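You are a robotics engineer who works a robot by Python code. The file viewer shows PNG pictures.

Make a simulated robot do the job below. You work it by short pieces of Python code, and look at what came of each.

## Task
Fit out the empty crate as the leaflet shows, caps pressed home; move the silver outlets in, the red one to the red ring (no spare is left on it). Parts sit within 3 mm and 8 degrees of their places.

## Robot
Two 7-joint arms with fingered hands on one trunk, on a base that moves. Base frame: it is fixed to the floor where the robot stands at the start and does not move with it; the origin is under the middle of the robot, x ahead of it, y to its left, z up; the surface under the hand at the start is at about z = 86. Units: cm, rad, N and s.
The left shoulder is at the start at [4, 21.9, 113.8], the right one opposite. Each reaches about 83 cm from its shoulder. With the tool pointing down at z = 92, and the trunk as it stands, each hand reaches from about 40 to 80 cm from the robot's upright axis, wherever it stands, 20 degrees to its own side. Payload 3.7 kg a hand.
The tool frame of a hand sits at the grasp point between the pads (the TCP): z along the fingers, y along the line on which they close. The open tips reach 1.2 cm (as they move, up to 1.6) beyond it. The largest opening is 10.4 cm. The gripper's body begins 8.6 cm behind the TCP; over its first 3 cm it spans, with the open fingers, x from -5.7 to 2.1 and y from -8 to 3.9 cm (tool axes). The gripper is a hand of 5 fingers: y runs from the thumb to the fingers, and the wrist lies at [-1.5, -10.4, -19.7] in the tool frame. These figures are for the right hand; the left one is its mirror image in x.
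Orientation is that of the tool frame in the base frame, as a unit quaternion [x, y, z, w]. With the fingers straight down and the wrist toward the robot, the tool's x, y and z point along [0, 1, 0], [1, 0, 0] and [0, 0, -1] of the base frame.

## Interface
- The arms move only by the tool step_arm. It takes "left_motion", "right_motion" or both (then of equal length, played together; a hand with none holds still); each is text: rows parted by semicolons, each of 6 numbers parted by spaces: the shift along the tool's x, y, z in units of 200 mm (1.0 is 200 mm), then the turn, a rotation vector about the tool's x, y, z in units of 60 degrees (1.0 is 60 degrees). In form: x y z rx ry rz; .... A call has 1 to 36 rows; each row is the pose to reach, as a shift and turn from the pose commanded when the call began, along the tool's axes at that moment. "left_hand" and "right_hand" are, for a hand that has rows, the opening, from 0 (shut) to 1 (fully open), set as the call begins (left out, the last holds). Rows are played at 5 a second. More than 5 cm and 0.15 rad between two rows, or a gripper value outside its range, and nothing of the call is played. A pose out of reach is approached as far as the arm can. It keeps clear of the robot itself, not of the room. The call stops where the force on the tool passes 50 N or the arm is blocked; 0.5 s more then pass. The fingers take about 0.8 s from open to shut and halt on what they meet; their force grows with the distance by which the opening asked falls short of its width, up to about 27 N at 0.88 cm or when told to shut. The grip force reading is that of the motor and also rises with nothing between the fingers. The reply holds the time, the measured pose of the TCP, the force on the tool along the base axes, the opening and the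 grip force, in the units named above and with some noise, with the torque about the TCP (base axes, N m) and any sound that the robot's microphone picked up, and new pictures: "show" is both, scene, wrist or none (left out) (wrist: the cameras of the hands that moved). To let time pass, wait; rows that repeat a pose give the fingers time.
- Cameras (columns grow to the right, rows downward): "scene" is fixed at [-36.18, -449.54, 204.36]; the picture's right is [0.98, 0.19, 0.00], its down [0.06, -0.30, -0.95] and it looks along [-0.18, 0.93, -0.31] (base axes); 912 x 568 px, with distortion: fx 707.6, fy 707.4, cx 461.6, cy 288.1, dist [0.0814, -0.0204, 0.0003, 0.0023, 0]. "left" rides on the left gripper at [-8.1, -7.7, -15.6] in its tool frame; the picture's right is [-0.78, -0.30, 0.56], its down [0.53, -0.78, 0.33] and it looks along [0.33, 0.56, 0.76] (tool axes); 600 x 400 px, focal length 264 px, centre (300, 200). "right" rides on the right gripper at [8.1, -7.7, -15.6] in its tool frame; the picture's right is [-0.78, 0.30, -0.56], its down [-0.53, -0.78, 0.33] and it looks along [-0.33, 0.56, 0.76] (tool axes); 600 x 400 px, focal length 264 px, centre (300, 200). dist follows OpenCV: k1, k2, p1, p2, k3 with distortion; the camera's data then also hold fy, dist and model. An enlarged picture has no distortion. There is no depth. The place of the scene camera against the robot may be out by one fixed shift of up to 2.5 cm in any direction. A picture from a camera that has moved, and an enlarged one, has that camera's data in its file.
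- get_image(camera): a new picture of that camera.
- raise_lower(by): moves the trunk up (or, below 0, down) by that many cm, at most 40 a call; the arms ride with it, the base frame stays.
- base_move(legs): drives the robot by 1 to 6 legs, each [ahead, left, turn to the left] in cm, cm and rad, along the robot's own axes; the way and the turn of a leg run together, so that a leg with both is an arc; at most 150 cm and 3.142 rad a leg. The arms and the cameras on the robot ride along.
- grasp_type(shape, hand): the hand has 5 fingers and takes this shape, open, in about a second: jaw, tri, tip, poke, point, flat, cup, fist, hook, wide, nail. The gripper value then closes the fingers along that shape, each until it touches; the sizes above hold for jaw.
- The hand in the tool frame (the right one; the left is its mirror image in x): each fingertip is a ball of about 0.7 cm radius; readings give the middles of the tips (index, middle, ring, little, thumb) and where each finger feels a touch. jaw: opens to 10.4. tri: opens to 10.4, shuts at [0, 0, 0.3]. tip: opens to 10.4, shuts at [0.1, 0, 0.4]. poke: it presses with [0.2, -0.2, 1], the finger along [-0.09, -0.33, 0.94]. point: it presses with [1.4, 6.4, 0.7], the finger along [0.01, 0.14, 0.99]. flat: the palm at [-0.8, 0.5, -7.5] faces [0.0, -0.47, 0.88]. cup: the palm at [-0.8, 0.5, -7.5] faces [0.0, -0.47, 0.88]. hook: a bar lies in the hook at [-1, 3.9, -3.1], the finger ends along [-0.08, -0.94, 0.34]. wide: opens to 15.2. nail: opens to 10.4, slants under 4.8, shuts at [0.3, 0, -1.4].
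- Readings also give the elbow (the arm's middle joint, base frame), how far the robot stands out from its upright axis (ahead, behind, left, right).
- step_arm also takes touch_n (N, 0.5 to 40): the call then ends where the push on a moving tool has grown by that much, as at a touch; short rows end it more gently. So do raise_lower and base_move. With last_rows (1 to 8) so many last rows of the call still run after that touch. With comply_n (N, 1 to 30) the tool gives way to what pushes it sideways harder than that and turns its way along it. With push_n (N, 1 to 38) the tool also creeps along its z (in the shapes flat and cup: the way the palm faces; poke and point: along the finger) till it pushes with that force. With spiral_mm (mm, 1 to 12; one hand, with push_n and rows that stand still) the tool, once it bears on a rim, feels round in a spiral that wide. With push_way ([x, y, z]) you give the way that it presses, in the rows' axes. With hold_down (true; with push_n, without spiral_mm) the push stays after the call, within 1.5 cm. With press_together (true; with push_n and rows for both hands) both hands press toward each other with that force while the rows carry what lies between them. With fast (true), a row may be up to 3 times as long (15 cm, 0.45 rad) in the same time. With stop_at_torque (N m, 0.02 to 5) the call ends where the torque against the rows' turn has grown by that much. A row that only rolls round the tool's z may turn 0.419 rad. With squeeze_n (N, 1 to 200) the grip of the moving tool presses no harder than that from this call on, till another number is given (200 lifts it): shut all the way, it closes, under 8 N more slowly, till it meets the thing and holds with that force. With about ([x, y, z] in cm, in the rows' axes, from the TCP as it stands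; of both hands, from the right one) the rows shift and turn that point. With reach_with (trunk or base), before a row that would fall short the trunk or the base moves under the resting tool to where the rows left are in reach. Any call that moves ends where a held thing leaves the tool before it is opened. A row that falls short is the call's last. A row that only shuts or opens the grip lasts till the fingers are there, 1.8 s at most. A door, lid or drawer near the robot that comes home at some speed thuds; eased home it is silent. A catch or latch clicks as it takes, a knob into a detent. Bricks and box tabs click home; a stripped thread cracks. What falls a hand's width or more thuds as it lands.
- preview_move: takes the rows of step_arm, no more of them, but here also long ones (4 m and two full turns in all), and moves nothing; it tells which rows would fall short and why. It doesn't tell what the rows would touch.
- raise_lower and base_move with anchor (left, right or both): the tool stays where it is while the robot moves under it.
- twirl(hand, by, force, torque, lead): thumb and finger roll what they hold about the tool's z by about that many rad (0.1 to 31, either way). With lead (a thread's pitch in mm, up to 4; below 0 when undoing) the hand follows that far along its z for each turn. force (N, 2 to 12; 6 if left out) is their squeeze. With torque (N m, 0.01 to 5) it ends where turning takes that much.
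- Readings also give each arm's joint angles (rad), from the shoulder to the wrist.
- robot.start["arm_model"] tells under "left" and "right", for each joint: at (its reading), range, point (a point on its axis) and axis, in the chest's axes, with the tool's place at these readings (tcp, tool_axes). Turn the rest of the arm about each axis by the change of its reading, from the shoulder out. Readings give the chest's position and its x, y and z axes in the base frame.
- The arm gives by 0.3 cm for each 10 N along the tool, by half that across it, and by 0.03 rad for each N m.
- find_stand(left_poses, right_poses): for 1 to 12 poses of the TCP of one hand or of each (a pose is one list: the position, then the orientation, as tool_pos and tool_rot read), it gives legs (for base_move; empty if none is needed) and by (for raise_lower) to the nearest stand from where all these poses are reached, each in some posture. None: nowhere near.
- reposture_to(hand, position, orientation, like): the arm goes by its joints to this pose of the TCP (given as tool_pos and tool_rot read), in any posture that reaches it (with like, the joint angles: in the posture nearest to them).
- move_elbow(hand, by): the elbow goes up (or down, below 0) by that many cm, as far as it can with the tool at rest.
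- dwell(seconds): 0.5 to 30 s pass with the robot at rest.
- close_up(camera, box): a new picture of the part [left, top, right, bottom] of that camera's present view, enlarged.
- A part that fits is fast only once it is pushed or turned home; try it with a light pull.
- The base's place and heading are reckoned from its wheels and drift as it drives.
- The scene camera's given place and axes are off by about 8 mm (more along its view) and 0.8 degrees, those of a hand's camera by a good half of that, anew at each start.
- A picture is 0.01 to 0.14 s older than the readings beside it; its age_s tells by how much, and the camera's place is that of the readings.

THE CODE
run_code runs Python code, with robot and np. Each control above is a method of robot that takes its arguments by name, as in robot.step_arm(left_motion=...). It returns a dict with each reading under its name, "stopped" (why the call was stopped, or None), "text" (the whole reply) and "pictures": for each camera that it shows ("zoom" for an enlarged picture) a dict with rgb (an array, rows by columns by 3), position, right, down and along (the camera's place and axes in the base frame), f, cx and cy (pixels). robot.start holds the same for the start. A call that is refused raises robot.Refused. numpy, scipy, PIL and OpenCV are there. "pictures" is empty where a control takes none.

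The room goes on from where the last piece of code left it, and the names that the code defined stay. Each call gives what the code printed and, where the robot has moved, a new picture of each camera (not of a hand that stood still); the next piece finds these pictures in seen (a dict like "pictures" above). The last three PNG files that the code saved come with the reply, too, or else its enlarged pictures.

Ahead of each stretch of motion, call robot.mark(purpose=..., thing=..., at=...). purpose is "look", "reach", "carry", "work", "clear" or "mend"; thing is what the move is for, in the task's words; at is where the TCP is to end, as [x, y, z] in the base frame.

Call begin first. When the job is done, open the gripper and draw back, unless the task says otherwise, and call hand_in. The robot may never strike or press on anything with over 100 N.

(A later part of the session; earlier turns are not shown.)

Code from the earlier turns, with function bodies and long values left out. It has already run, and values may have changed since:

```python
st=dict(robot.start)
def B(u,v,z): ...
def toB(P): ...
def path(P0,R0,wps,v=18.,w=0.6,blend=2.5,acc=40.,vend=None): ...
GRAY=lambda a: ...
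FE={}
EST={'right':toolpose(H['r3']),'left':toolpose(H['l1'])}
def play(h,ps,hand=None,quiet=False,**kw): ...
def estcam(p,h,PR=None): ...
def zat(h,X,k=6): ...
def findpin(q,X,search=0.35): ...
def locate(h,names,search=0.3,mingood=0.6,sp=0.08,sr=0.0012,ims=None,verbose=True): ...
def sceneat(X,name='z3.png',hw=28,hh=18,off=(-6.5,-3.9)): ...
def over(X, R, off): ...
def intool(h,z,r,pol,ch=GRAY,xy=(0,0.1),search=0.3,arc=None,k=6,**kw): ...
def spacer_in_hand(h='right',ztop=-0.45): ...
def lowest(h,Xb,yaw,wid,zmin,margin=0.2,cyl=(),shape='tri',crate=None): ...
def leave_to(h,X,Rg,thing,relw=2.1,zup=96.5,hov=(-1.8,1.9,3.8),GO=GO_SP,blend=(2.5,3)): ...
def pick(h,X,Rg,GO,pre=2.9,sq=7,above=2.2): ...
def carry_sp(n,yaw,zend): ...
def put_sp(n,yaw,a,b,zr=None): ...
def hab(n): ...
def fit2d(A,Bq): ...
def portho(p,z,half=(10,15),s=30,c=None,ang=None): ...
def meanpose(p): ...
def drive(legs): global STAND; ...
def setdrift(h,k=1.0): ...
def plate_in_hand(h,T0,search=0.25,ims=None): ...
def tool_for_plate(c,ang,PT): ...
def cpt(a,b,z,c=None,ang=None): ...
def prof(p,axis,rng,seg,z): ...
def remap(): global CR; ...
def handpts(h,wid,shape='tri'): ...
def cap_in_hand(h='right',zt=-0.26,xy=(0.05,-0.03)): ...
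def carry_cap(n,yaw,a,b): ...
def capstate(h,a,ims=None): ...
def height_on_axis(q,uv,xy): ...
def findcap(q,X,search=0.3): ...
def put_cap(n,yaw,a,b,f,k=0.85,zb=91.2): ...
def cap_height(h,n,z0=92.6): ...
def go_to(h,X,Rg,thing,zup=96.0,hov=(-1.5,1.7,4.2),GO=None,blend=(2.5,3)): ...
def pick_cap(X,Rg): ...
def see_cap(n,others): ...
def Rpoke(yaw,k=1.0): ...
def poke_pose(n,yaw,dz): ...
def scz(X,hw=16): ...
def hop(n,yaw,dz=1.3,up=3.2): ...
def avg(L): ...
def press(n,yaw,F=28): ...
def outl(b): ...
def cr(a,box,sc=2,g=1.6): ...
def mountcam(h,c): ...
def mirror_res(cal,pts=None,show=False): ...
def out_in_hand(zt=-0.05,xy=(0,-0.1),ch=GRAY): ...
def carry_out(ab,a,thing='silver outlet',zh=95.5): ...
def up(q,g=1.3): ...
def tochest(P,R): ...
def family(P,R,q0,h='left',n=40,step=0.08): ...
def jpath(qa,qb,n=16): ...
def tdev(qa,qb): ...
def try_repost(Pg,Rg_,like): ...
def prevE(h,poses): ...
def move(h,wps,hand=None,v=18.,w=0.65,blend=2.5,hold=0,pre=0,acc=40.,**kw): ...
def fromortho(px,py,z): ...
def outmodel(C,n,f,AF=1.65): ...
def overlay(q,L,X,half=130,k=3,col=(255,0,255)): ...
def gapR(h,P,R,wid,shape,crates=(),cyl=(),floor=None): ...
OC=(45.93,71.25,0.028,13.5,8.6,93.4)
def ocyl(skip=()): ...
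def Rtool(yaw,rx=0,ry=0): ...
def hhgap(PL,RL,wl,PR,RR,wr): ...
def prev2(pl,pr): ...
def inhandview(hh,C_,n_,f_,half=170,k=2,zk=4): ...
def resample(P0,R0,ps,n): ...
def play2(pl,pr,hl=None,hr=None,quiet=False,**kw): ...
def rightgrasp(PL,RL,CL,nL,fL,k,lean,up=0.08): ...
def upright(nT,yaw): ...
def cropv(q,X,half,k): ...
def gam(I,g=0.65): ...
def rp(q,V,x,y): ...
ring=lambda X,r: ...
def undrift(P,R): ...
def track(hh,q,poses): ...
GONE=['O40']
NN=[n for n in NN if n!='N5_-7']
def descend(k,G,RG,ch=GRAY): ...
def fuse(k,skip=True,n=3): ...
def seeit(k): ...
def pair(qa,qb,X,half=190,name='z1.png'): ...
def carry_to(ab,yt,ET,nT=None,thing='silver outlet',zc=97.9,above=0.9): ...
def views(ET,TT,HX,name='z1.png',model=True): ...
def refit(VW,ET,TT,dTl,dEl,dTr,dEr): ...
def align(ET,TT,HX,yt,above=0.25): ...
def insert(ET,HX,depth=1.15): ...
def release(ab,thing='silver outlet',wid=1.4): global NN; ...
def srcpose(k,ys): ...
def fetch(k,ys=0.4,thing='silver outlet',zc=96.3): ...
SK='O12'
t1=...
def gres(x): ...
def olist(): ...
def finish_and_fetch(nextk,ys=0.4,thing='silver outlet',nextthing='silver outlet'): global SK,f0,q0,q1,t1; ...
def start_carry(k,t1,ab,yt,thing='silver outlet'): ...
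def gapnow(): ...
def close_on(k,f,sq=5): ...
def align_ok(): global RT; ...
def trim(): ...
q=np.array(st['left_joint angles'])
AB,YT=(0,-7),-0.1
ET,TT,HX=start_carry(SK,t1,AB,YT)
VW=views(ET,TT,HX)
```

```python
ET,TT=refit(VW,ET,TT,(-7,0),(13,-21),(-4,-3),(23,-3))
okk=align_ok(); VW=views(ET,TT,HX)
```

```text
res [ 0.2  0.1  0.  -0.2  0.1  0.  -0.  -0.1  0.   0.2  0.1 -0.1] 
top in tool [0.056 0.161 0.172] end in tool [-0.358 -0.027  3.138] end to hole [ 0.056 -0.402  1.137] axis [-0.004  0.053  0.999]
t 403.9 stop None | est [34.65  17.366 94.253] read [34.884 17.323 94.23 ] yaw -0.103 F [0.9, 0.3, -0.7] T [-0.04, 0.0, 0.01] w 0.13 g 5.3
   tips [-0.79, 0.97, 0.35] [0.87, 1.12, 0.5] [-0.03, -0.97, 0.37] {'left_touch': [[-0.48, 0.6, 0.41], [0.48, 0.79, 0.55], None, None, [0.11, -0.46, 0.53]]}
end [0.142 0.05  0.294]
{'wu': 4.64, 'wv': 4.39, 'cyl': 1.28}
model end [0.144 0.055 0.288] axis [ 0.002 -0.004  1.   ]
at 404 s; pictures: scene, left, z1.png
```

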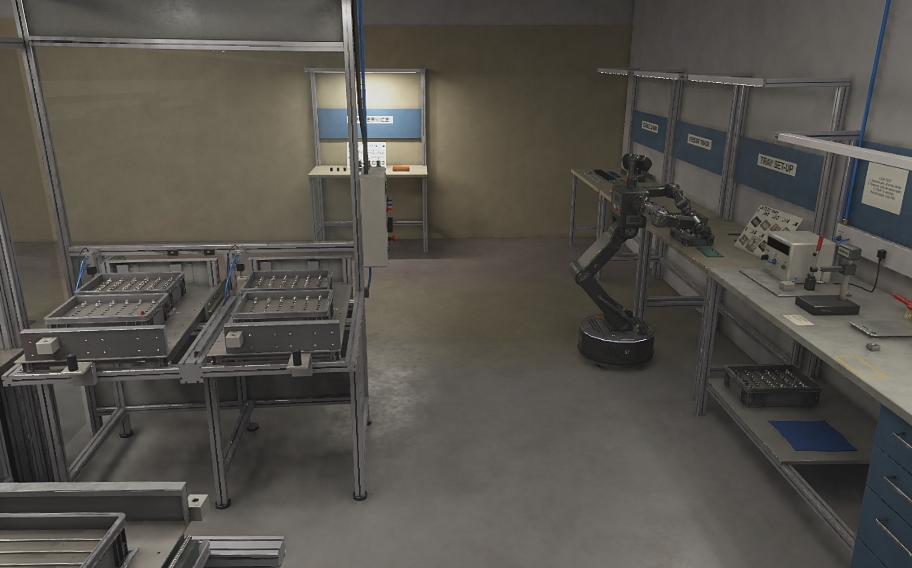

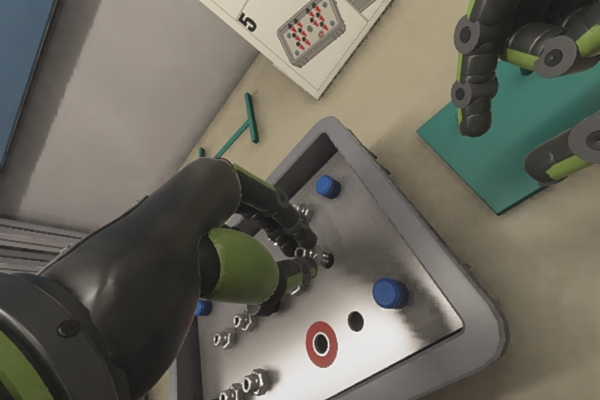

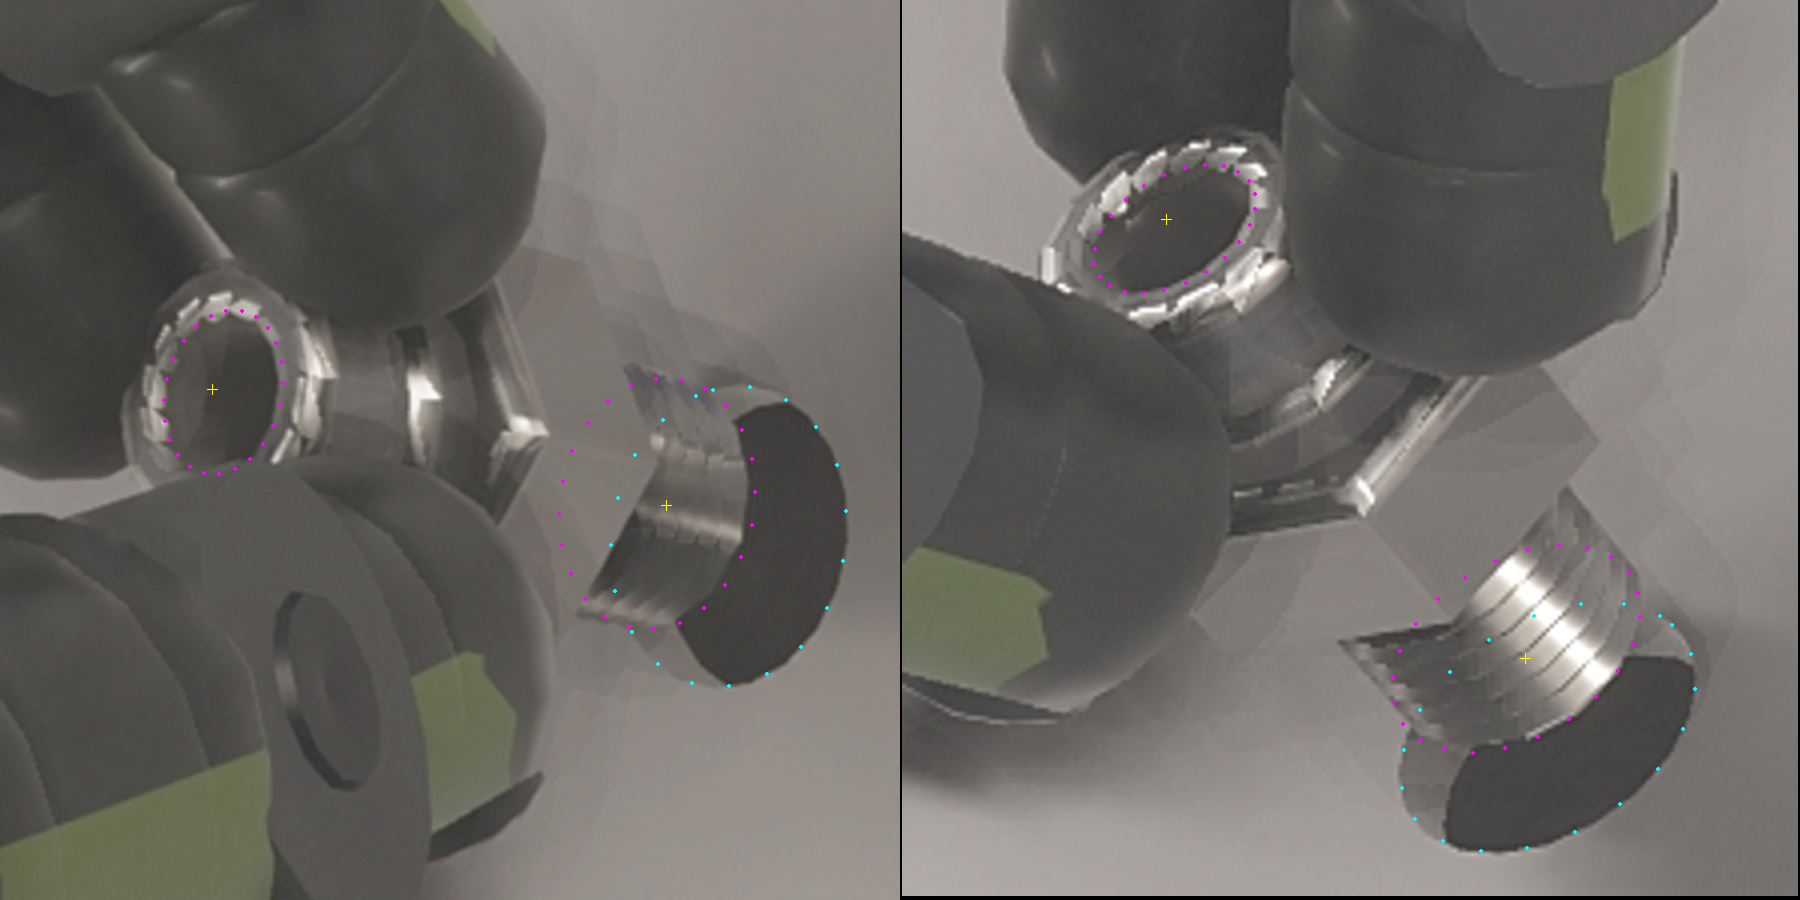

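```python
ET,TT=refit(VW,ET,TT,(0,0),(-6,-2),(0,0),(0,-4))
okk=trim(); VW=views(ET,TT,HX,'z3.png')
if okk: print(finish_and_fetch('O00',0.55)); print(st['left_joint angles'])
```

```text
res [-0.   0.   0.   0.   0.2  0.1 -0.1 -0.2  0.   0.   0.   0. ] 
top in tool [0.058 0.163 0.175] end in tool [-0.334 -0.005  3.146] end to hole [0.169 0.077 0.285] axis [-0.005 -0.01   1.   ]
end [0.022 0.082 0.26 ]
model end [0.022 0.083 0.26 ] axis [-0.005 -0.011  1.   ]
at 405 s; pictures: scene, z3.png
```

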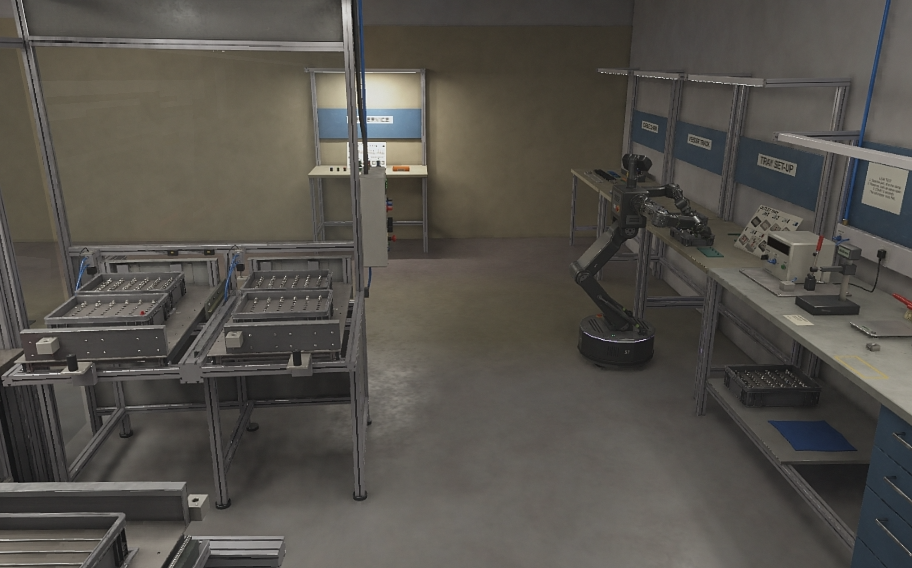

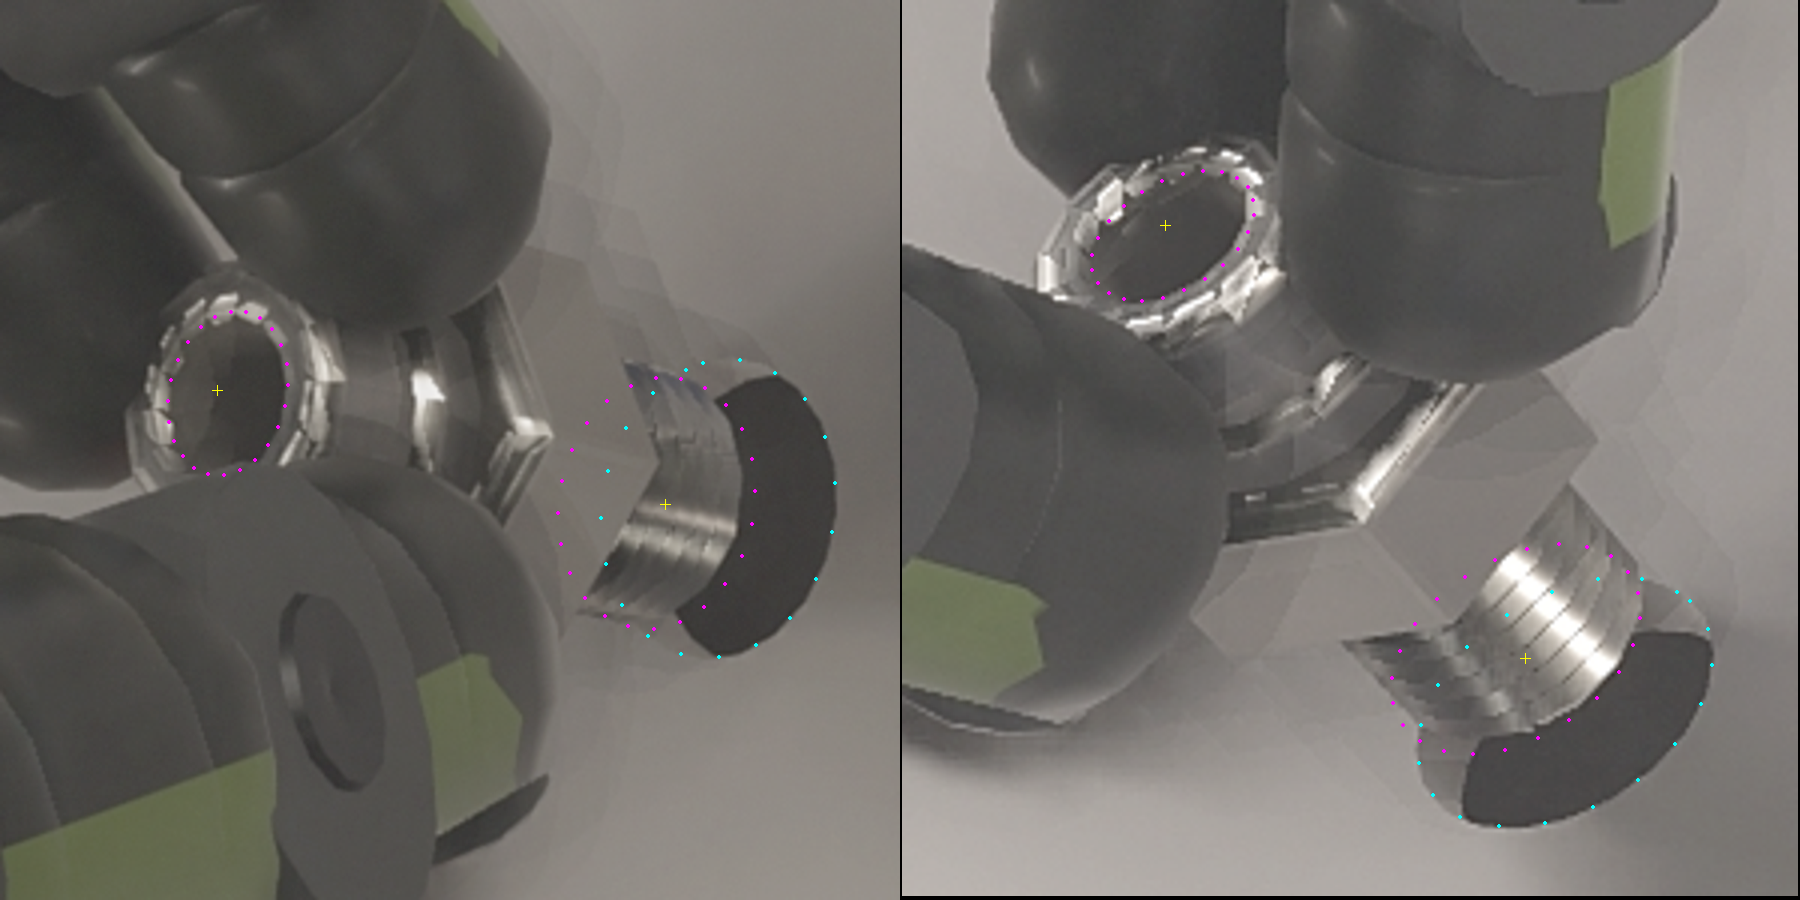

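```python
ET,TT=refit(VW,ET,TT,(0,0),(-13,-6),(0,2),(3,-12))
okk=trim(); VW=views(ET,TT,HX,'z1.png')
```

```text
res [ 0.1  0.2  0.1 -0.1  0.3 -0.1 -0.2 -0.2  0.1  0.   0.   0.1] 
top in tool [0.063 0.163 0.187] end in tool [-0.283  0.058  3.168] end to hole [0.092 0.13  0.249] axis [-0.028 -0.024  1.   ]
end [-0.076 -0.032  0.211]
model end [-0.078 -0.038  0.218] axis [-0.028 -0.024  0.999]
at 405 s; pictures: scene, z1.png
```

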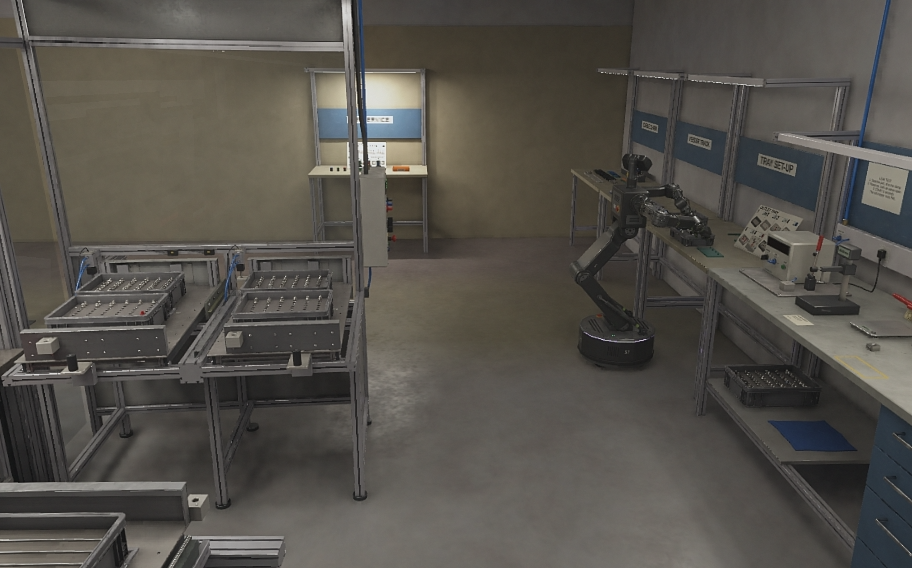

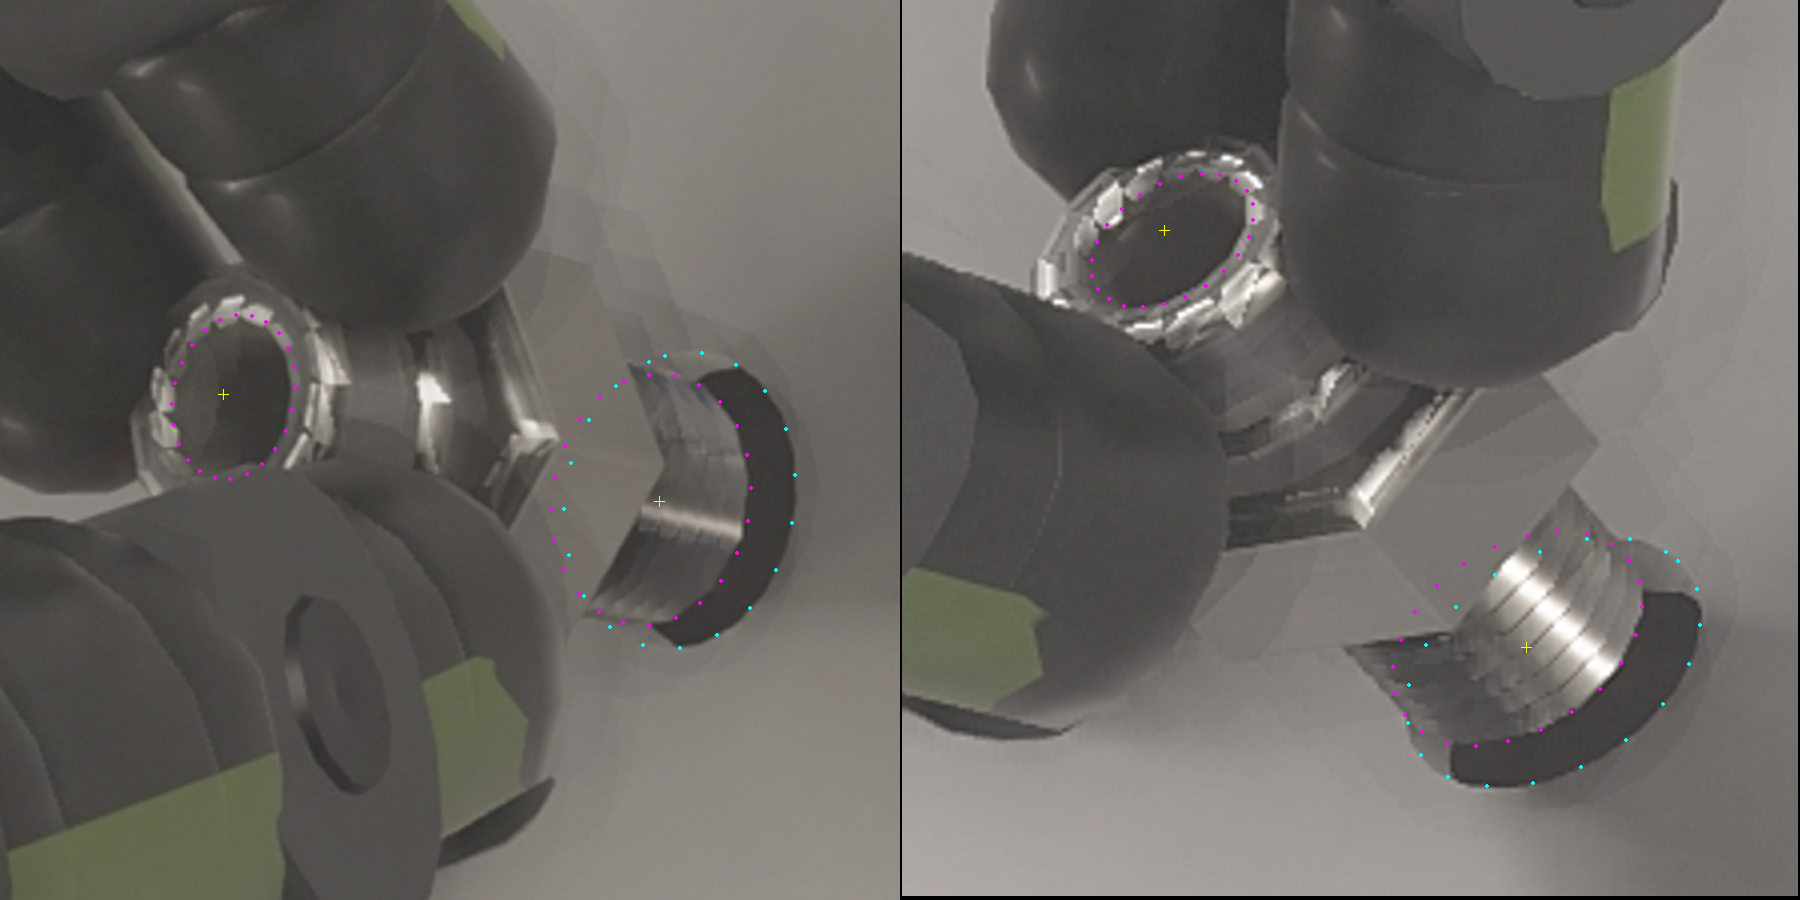

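```python
def insert(ET,HX,depth=1.1,gain=0.8):
    P,R=EST['left']; T=over(HX-[0,0,depth],R,ET); T[:2]=P[:2]+gain*(T[:2]-P[:2]); T0=np.r_[T[:2],P[2]-0.08]
    n=int(np.ceil((T0[2]-T[2])/0.33))
    r=play('left',[(T0,R)]+[(T0+(T-T0)*s,R) for s in np.linspace(0,1,n+1)[1:]],touch_n=2.5)
    locate('left',NN,sp=0.15,sr=0.0015,verbose=False); P,R=EST['left']; e=toB(P+R@ET-HX); print('end',e); return e
print(finish_and_fetch('O00',0.55)); print(st['left_joint angles'])
```

```text
t 407.3 stop stopped in row 5 (left hand): the force on the tool changed by as much as was asked; the commanded pose now lies on the row's line, as far along as the tool got | est [34.697 17.326 92.773] read [34.697 17.326 92.773] yaw -0.102 F [0.6, 0.1, 0.8] T [0.0, -0.04, 0.01] w 0.17 g 4.6
   tips [-0.91, 0.79, 0.24] [0.85, 1.01, 0.51] [0.12, -0.87, 0.26] {'left_touch': [[-0.49, 0.63, 0.51], [0.56, 0.72, 0.48], None, None, [0.04, -0.41, 0.45]], 'stopped in row 5 (left hand)': "the force on the tool changed by as much as was asked; the commanded pose now lies on the row's line, as far along as the tool got"}
end [ 0.079  0.059 -1.182]
t 408.8 stop None | est [34.592 17.34  92.819] read [34.532 17.288 92.711] yaw -0.104 F [-0.1, 0.0, 0.3] T [0.04, 0.01, -0.02] w 1.5 g 0.1
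   tips [-0.88, 1.3, 0.41] [0.9, 1.4, 0.35] [0.01, -1.52, 0.31] {'left_mean force': [0.1, 0.11, 0.48], 'right_mean force': [-0.06, 0.12, -0.01]}
t 413.7 stop None | est [35.862 73.879 95.572] read [35.862 73.879 95.572] yaw 0.551 F [0.0, 0.6, -0.3] T [-0.02, 0.0, 0.01] w 1.49 g 0.0
   tips [-0.89, 1.41, 0.4] [0.9, 1.4, 0.35] [0.01, -1.52, 0.31] {}
[1.587, 1.477, -1.555, 2.063, 0.929, -1.354, 1.185]
locate ['O01', 'O20', 'O21', 'O42', 'HO40', 'HO02', 'HO12', 'HO22', 'HO32', 'HO41', 'HO31', 'HO30', 'HO11', 'HO10'] corr [ 0.039  0.122 -0.008] [ 0.806 -1.252 -0.24 ] res mm [-0.02  0.08  0.31  0.15  0.08  0.29  0.11  0.21 -0.04 -0.03 -0.01 -0.01 -0.01 -0.07 -0.01 -0.12 -0.   -0.13 -0.02 -0.08 -0.04 -0.1  -0.07 -0.04 -0.09 -0.05
 -0.11 -0.02] -> [35.9   74.001 95.565]
None 1.99 None
TCP [36.726 76.051 93.04 ] top in tool [-0.115 -0.01   0.385] g 0.46 off map [-0.014 -0.026]
t 416.8 stop None | est [36.731 75.927 92.841] read [36.753 75.827 92.815] yaw 0.551 F [-0.1, 0.3, -0.1] T [0.01, 0.0, 0.01] w 0.58 g 3.8
   tips [-0.72, 0.58, 0.31] [0.88, 1.0, 0.35] [0.06, -1.13, 0.28] {'left_mean force': [0.17, 0.36, 0.07], 'left_touch': [[-0.32, 0.39, 0.36], [0.6, 0.51, 0.67], None, None, [0.25, -0.61, 0.3]], 'right_mean force': [0.07, -0.1, 0.13]}
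top in tool [ 0.207 -0.03   0.217] g 0.46 moved [-0.149  0.034]
True
[1.525, 1.478, -1.583, 1.995, 0.887, -1.25, 1.176]
at 417 s; pictures: scene, left, z2.png, z1.png
```

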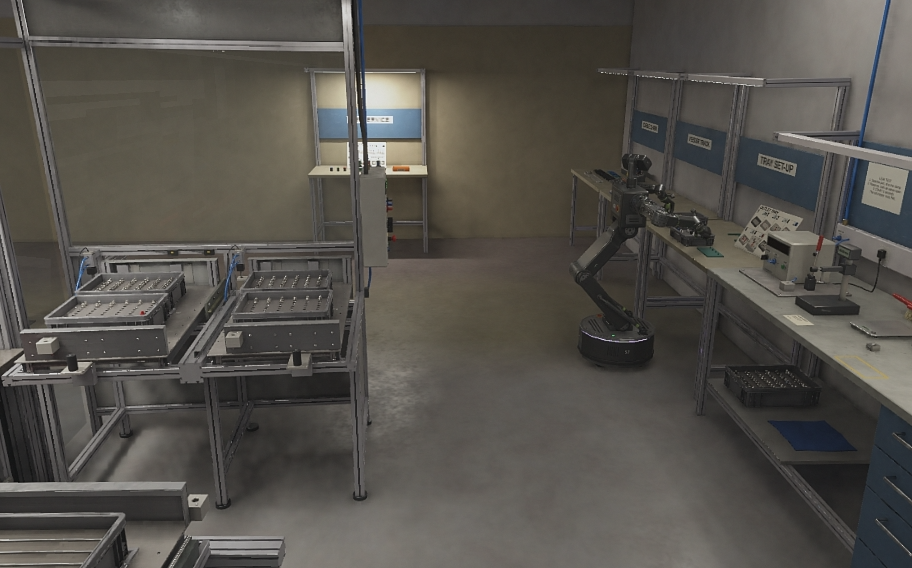

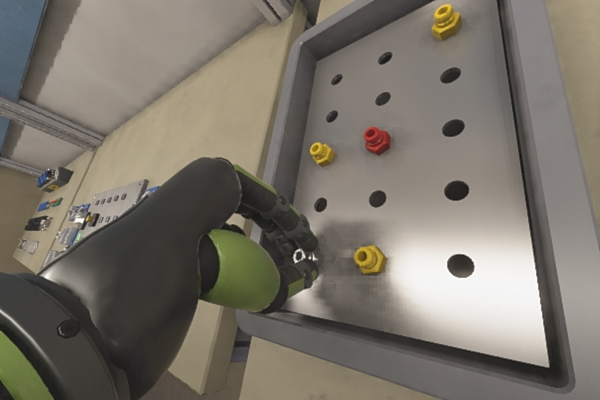

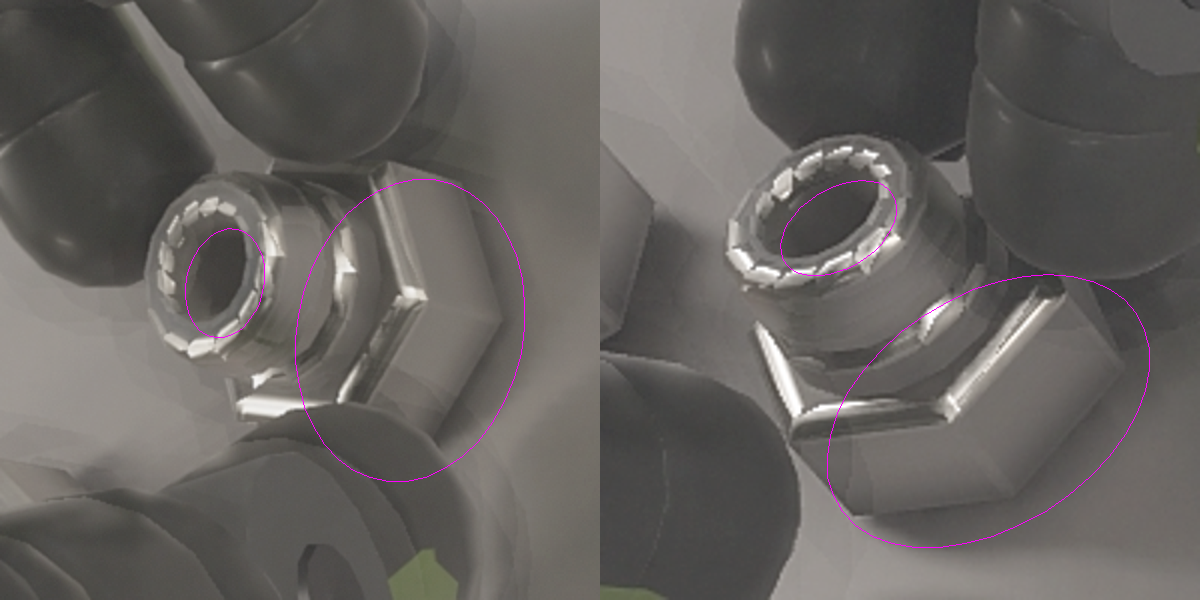

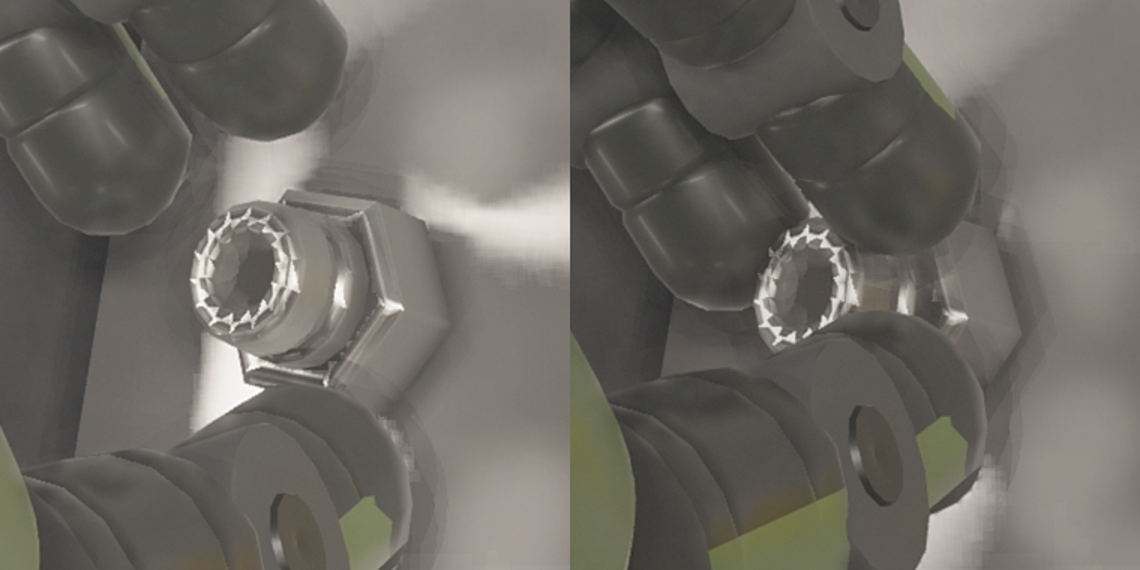

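```python
AB,YT=(-5,-7),-0.1
ET,TT,HX=start_carry(SK,t1,AB,YT); VW=views(ET,TT,HX)
```

```text
t 422.2 stop None | est [29.861 17.285 94.89 ] read [29.943 17.348 94.965] yaw -0.100 F [0.1, 0.5, 0.0] T [-0.02, 0.0, 0.0] w 0.39 g 4.1
   tips [-0.9, 0.51, 0.36] [0.92, 0.93, 0.44] [0.06, -1.13, 0.28] {'left_touch': [[-0.27, 0.31, 0.43], [0.55, 0.54, 0.38], None, None, [0.23, -0.62, 0.27]]}
[1.709, -0.098, -1.67, 1.859, 1.0, -1.693, 1.822]
model end [0.085 0.205 0.911] axis [0.002 0.004 1.   ]
at 422 s; pictures: scene, left, z1.png
```

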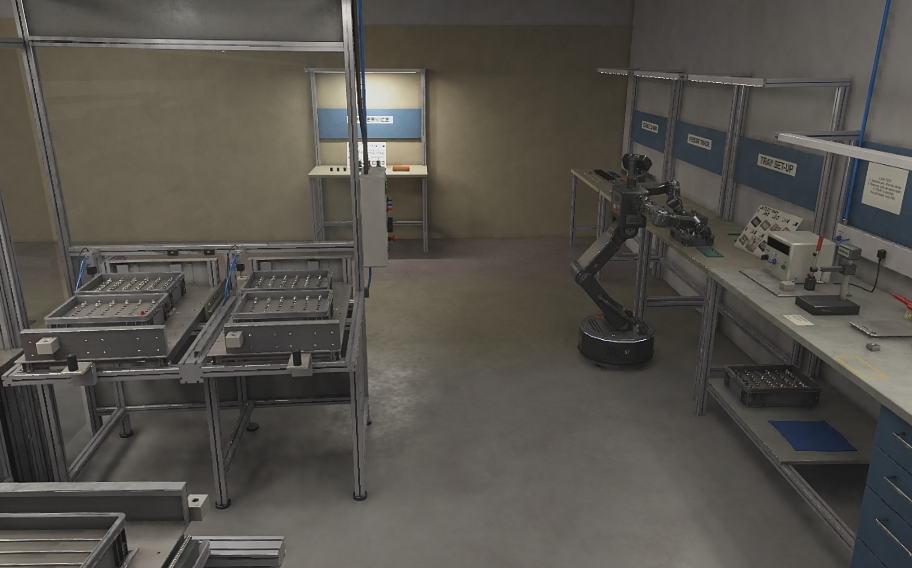

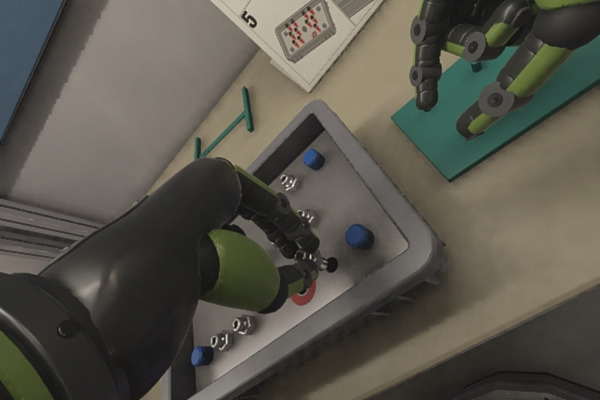

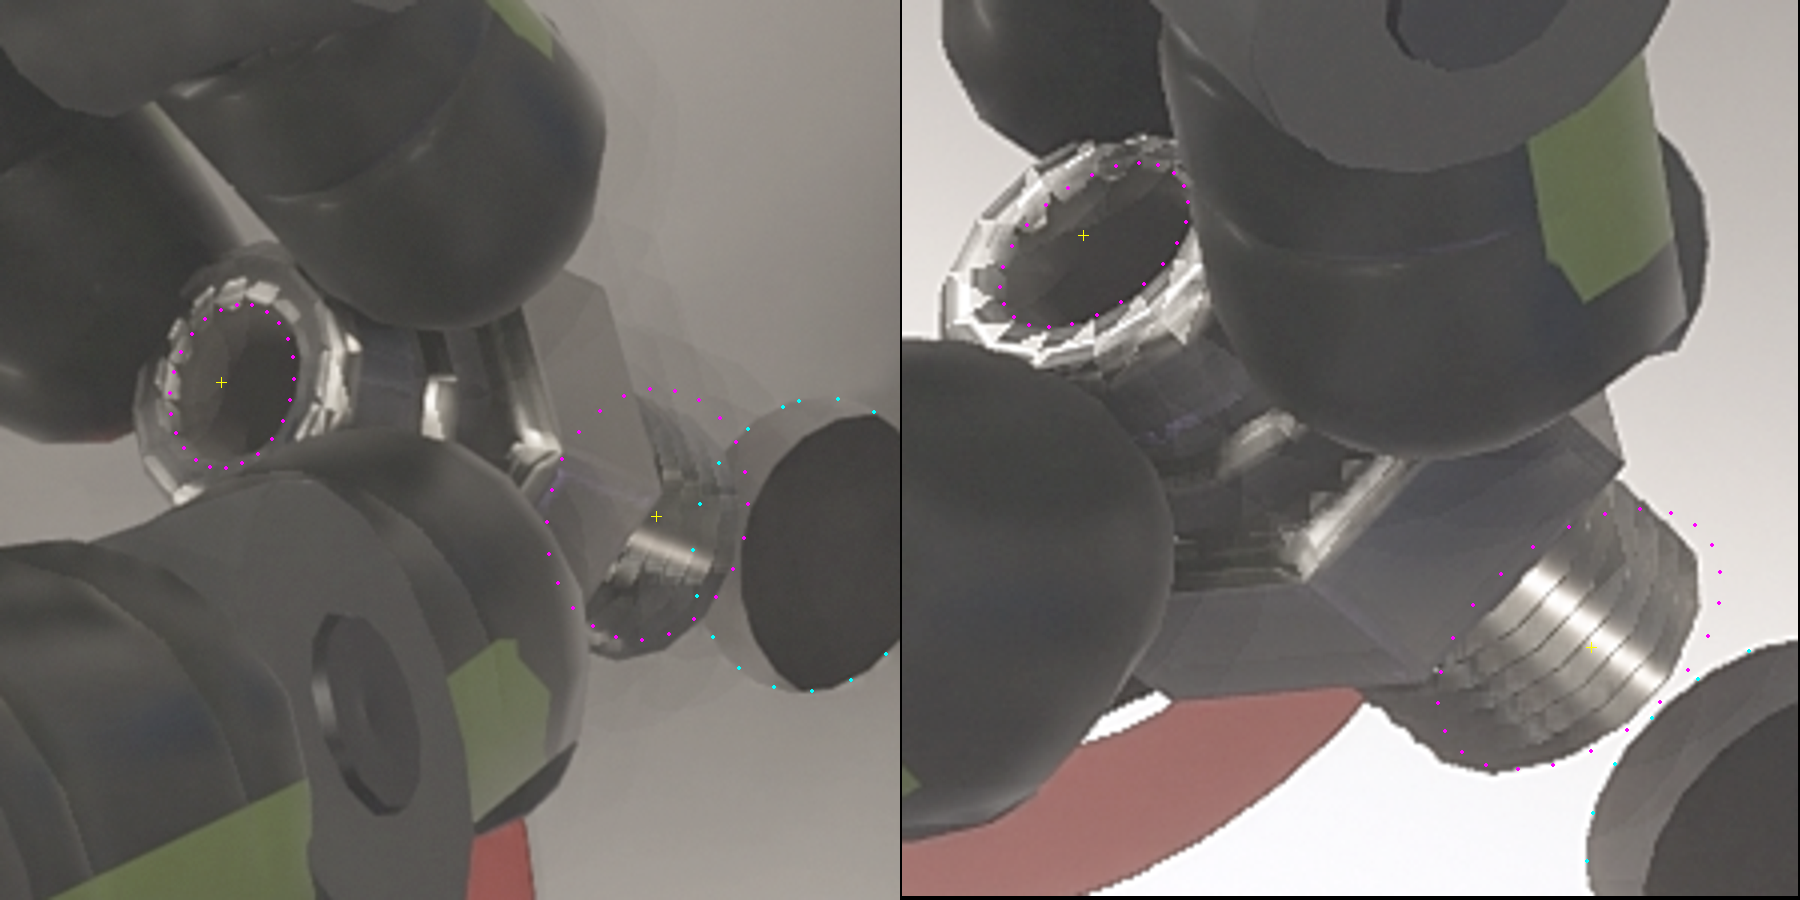

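```python
ET,TT=refit(VW,ET,TT,(6,-3),(-13,17),(-2,0),(-21,4))
okk=align_ok(); VW=views(ET,TT,HX)
```

```text
res [-0.5  0.2  0.5  0.3  0.4 -0.2 -0.4 -0.3  0.3 -0.2 -0.1 -0.1] 
top in tool [ 0.186 -0.036  0.205] end in tool [ 0.009 -0.301  3.196] end to hole [0.045 0.28  0.927] axis [ 0.012 -0.028  1.002]
t 423.2 stop None | est [29.801 17.243 94.308] read [29.89  17.209 94.311] yaw -0.099 F [-0.6, -0.7, -0.7] T [0.0, 0.0, 0.01] w 0.39 g 3.4
   tips [-0.9, 0.51, 0.36] [0.92, 0.93, 0.44] [0.06, -1.13, 0.28] {'left_touch': [[-0.3, 0.32, 0.41], [0.56, 0.49, 0.38], None, None, [0.17, -0.61, 0.32]]}
end [0.03  0.056 0.299]
{'wu': 0.6, 'wv': 4.41, 'cyl': 1.0}
model end [0.02  0.052 0.295] axis [-0.001 -0.001  1.   ]
at 423 s; pictures: scene, left, z1.png
```

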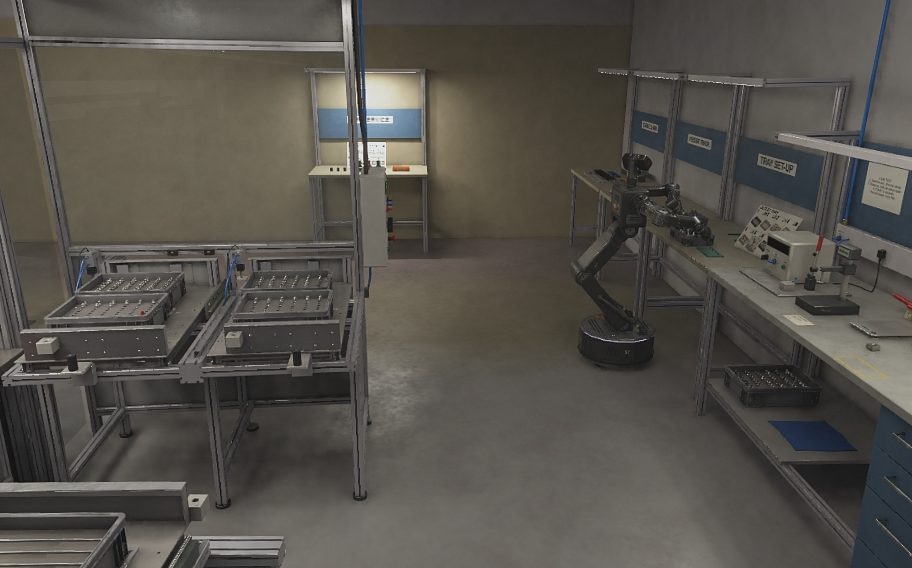

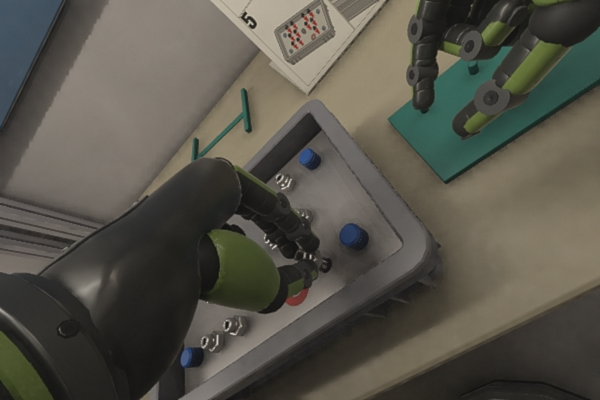

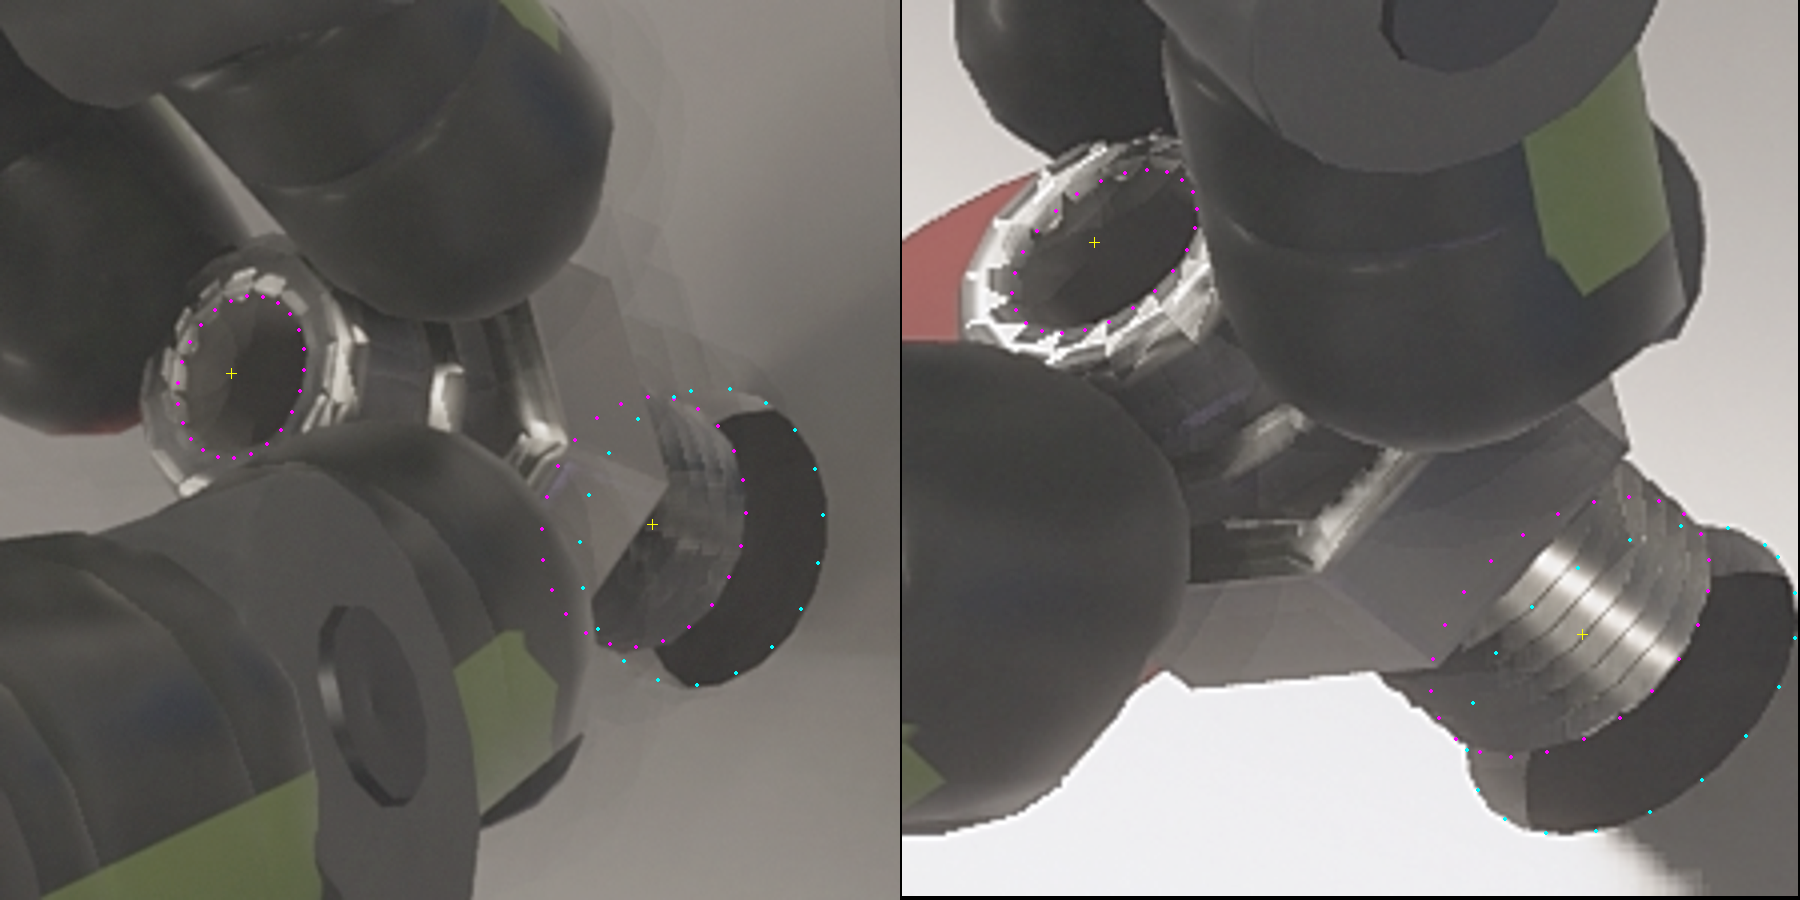

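```python
print(finish_and_fetch('O21',0.4,nextthing='red outlet'))
```

```text
t 424.6 stop None | est [29.795 17.225 92.94 ] read [29.85  17.053 92.844] yaw -0.098 F [0.1, 0.6, 0.0] T [-0.01, -0.04, 0.01] w 0.39 g 3.5
   tips [-0.9, 0.51, 0.36] [0.92, 0.93, 0.44] [0.06, -1.13, 0.28] {'left_touch': [[-0.31, 0.35, 0.43], [0.53, 0.45, 0.36], None, None, [0.15, -0.55, 0.3]]}
end [-0.02  -0.075 -1.16 ]
t 426.1 stop None | est [29.772 17.154 92.892] read [29.841 17.07  92.862] yaw -0.098 F [0.3, -1.1, -0.2] T [0.0, -0.02, 0.0] w 1.41 g 0.0
   tips [-0.94, 1.35, 0.48] [0.91, 1.31, 0.37] [0.04, -1.52, 0.27] {'left_mean force': [0.0, 0.14, 0.03], 'right_mean force': [0.07, 0.11, 0.05]}
t 430.8 stop None | est [45.133 69.505 95.968] read [45.194 69.485 96.015] yaw 0.396 F [-0.3, -0.1, 0.5] T [0.01, -0.02, 0.0] w 1.5 g 0.0
   tips [-0.94, 1.35, 0.48] [0.8, 1.39, 0.36] [0.04, -1.52, 0.27] {}
[1.642, 1.187, -1.621, 1.784, 0.976, -1.257, 1.072]
locate ['O01', 'O21', 'O42', 'HO40', 'HO02', 'HO12', 'HO22', 'HO32', 'HO41', 'HO31', 'HO11', 'HO00'] corr [ 0.071 -0.07   0.013] [ 1.372  2.713 -2.914] res mm [ 0.25 -0.04  0.33  0.14  0.18  0.07  0.08 -0.06 -0.07  0.06 -0.11 -0.02 -0.08 -0.09 -0.07 -0.09 -0.05 -0.01 -0.08 -0.04 -0.12 -0.01 -0.14  0.09] -> [45.204 69.435 95.981]
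None 2.05 None
TCP [45.785 71.115 92.711] top in tool [0.128 0.224 0.079] g 0.80 off map [0.014 0.062]
t 433.9 stop None | est [45.879 71.279 92.795] read [45.968 71.271 92.738] yaw 0.404 F [0.5, -0.7, -0.1] T [0.0, 0.0, 0.0] w 0.54 g 5.2
   tips [-0.94, 0.85, 0.44] [0.91, 1.04, 0.43] [0.02, -1.15, 0.23] {'left_mean force': [-0.14, 0.06, 0.58], 'left_touch': [[-0.46, 0.53, 0.5], [0.53, 0.83, 0.94], None, None, [0.02, -0.49, 0.53]], 'right_mean force': [-0.03, 0.06, -0.07]}
top in tool [0.067 0.158 0.116] g 0.51 moved [0.117 0.121]
True
at 434 s; pictures: scene, left, z2.png, z1.png
```

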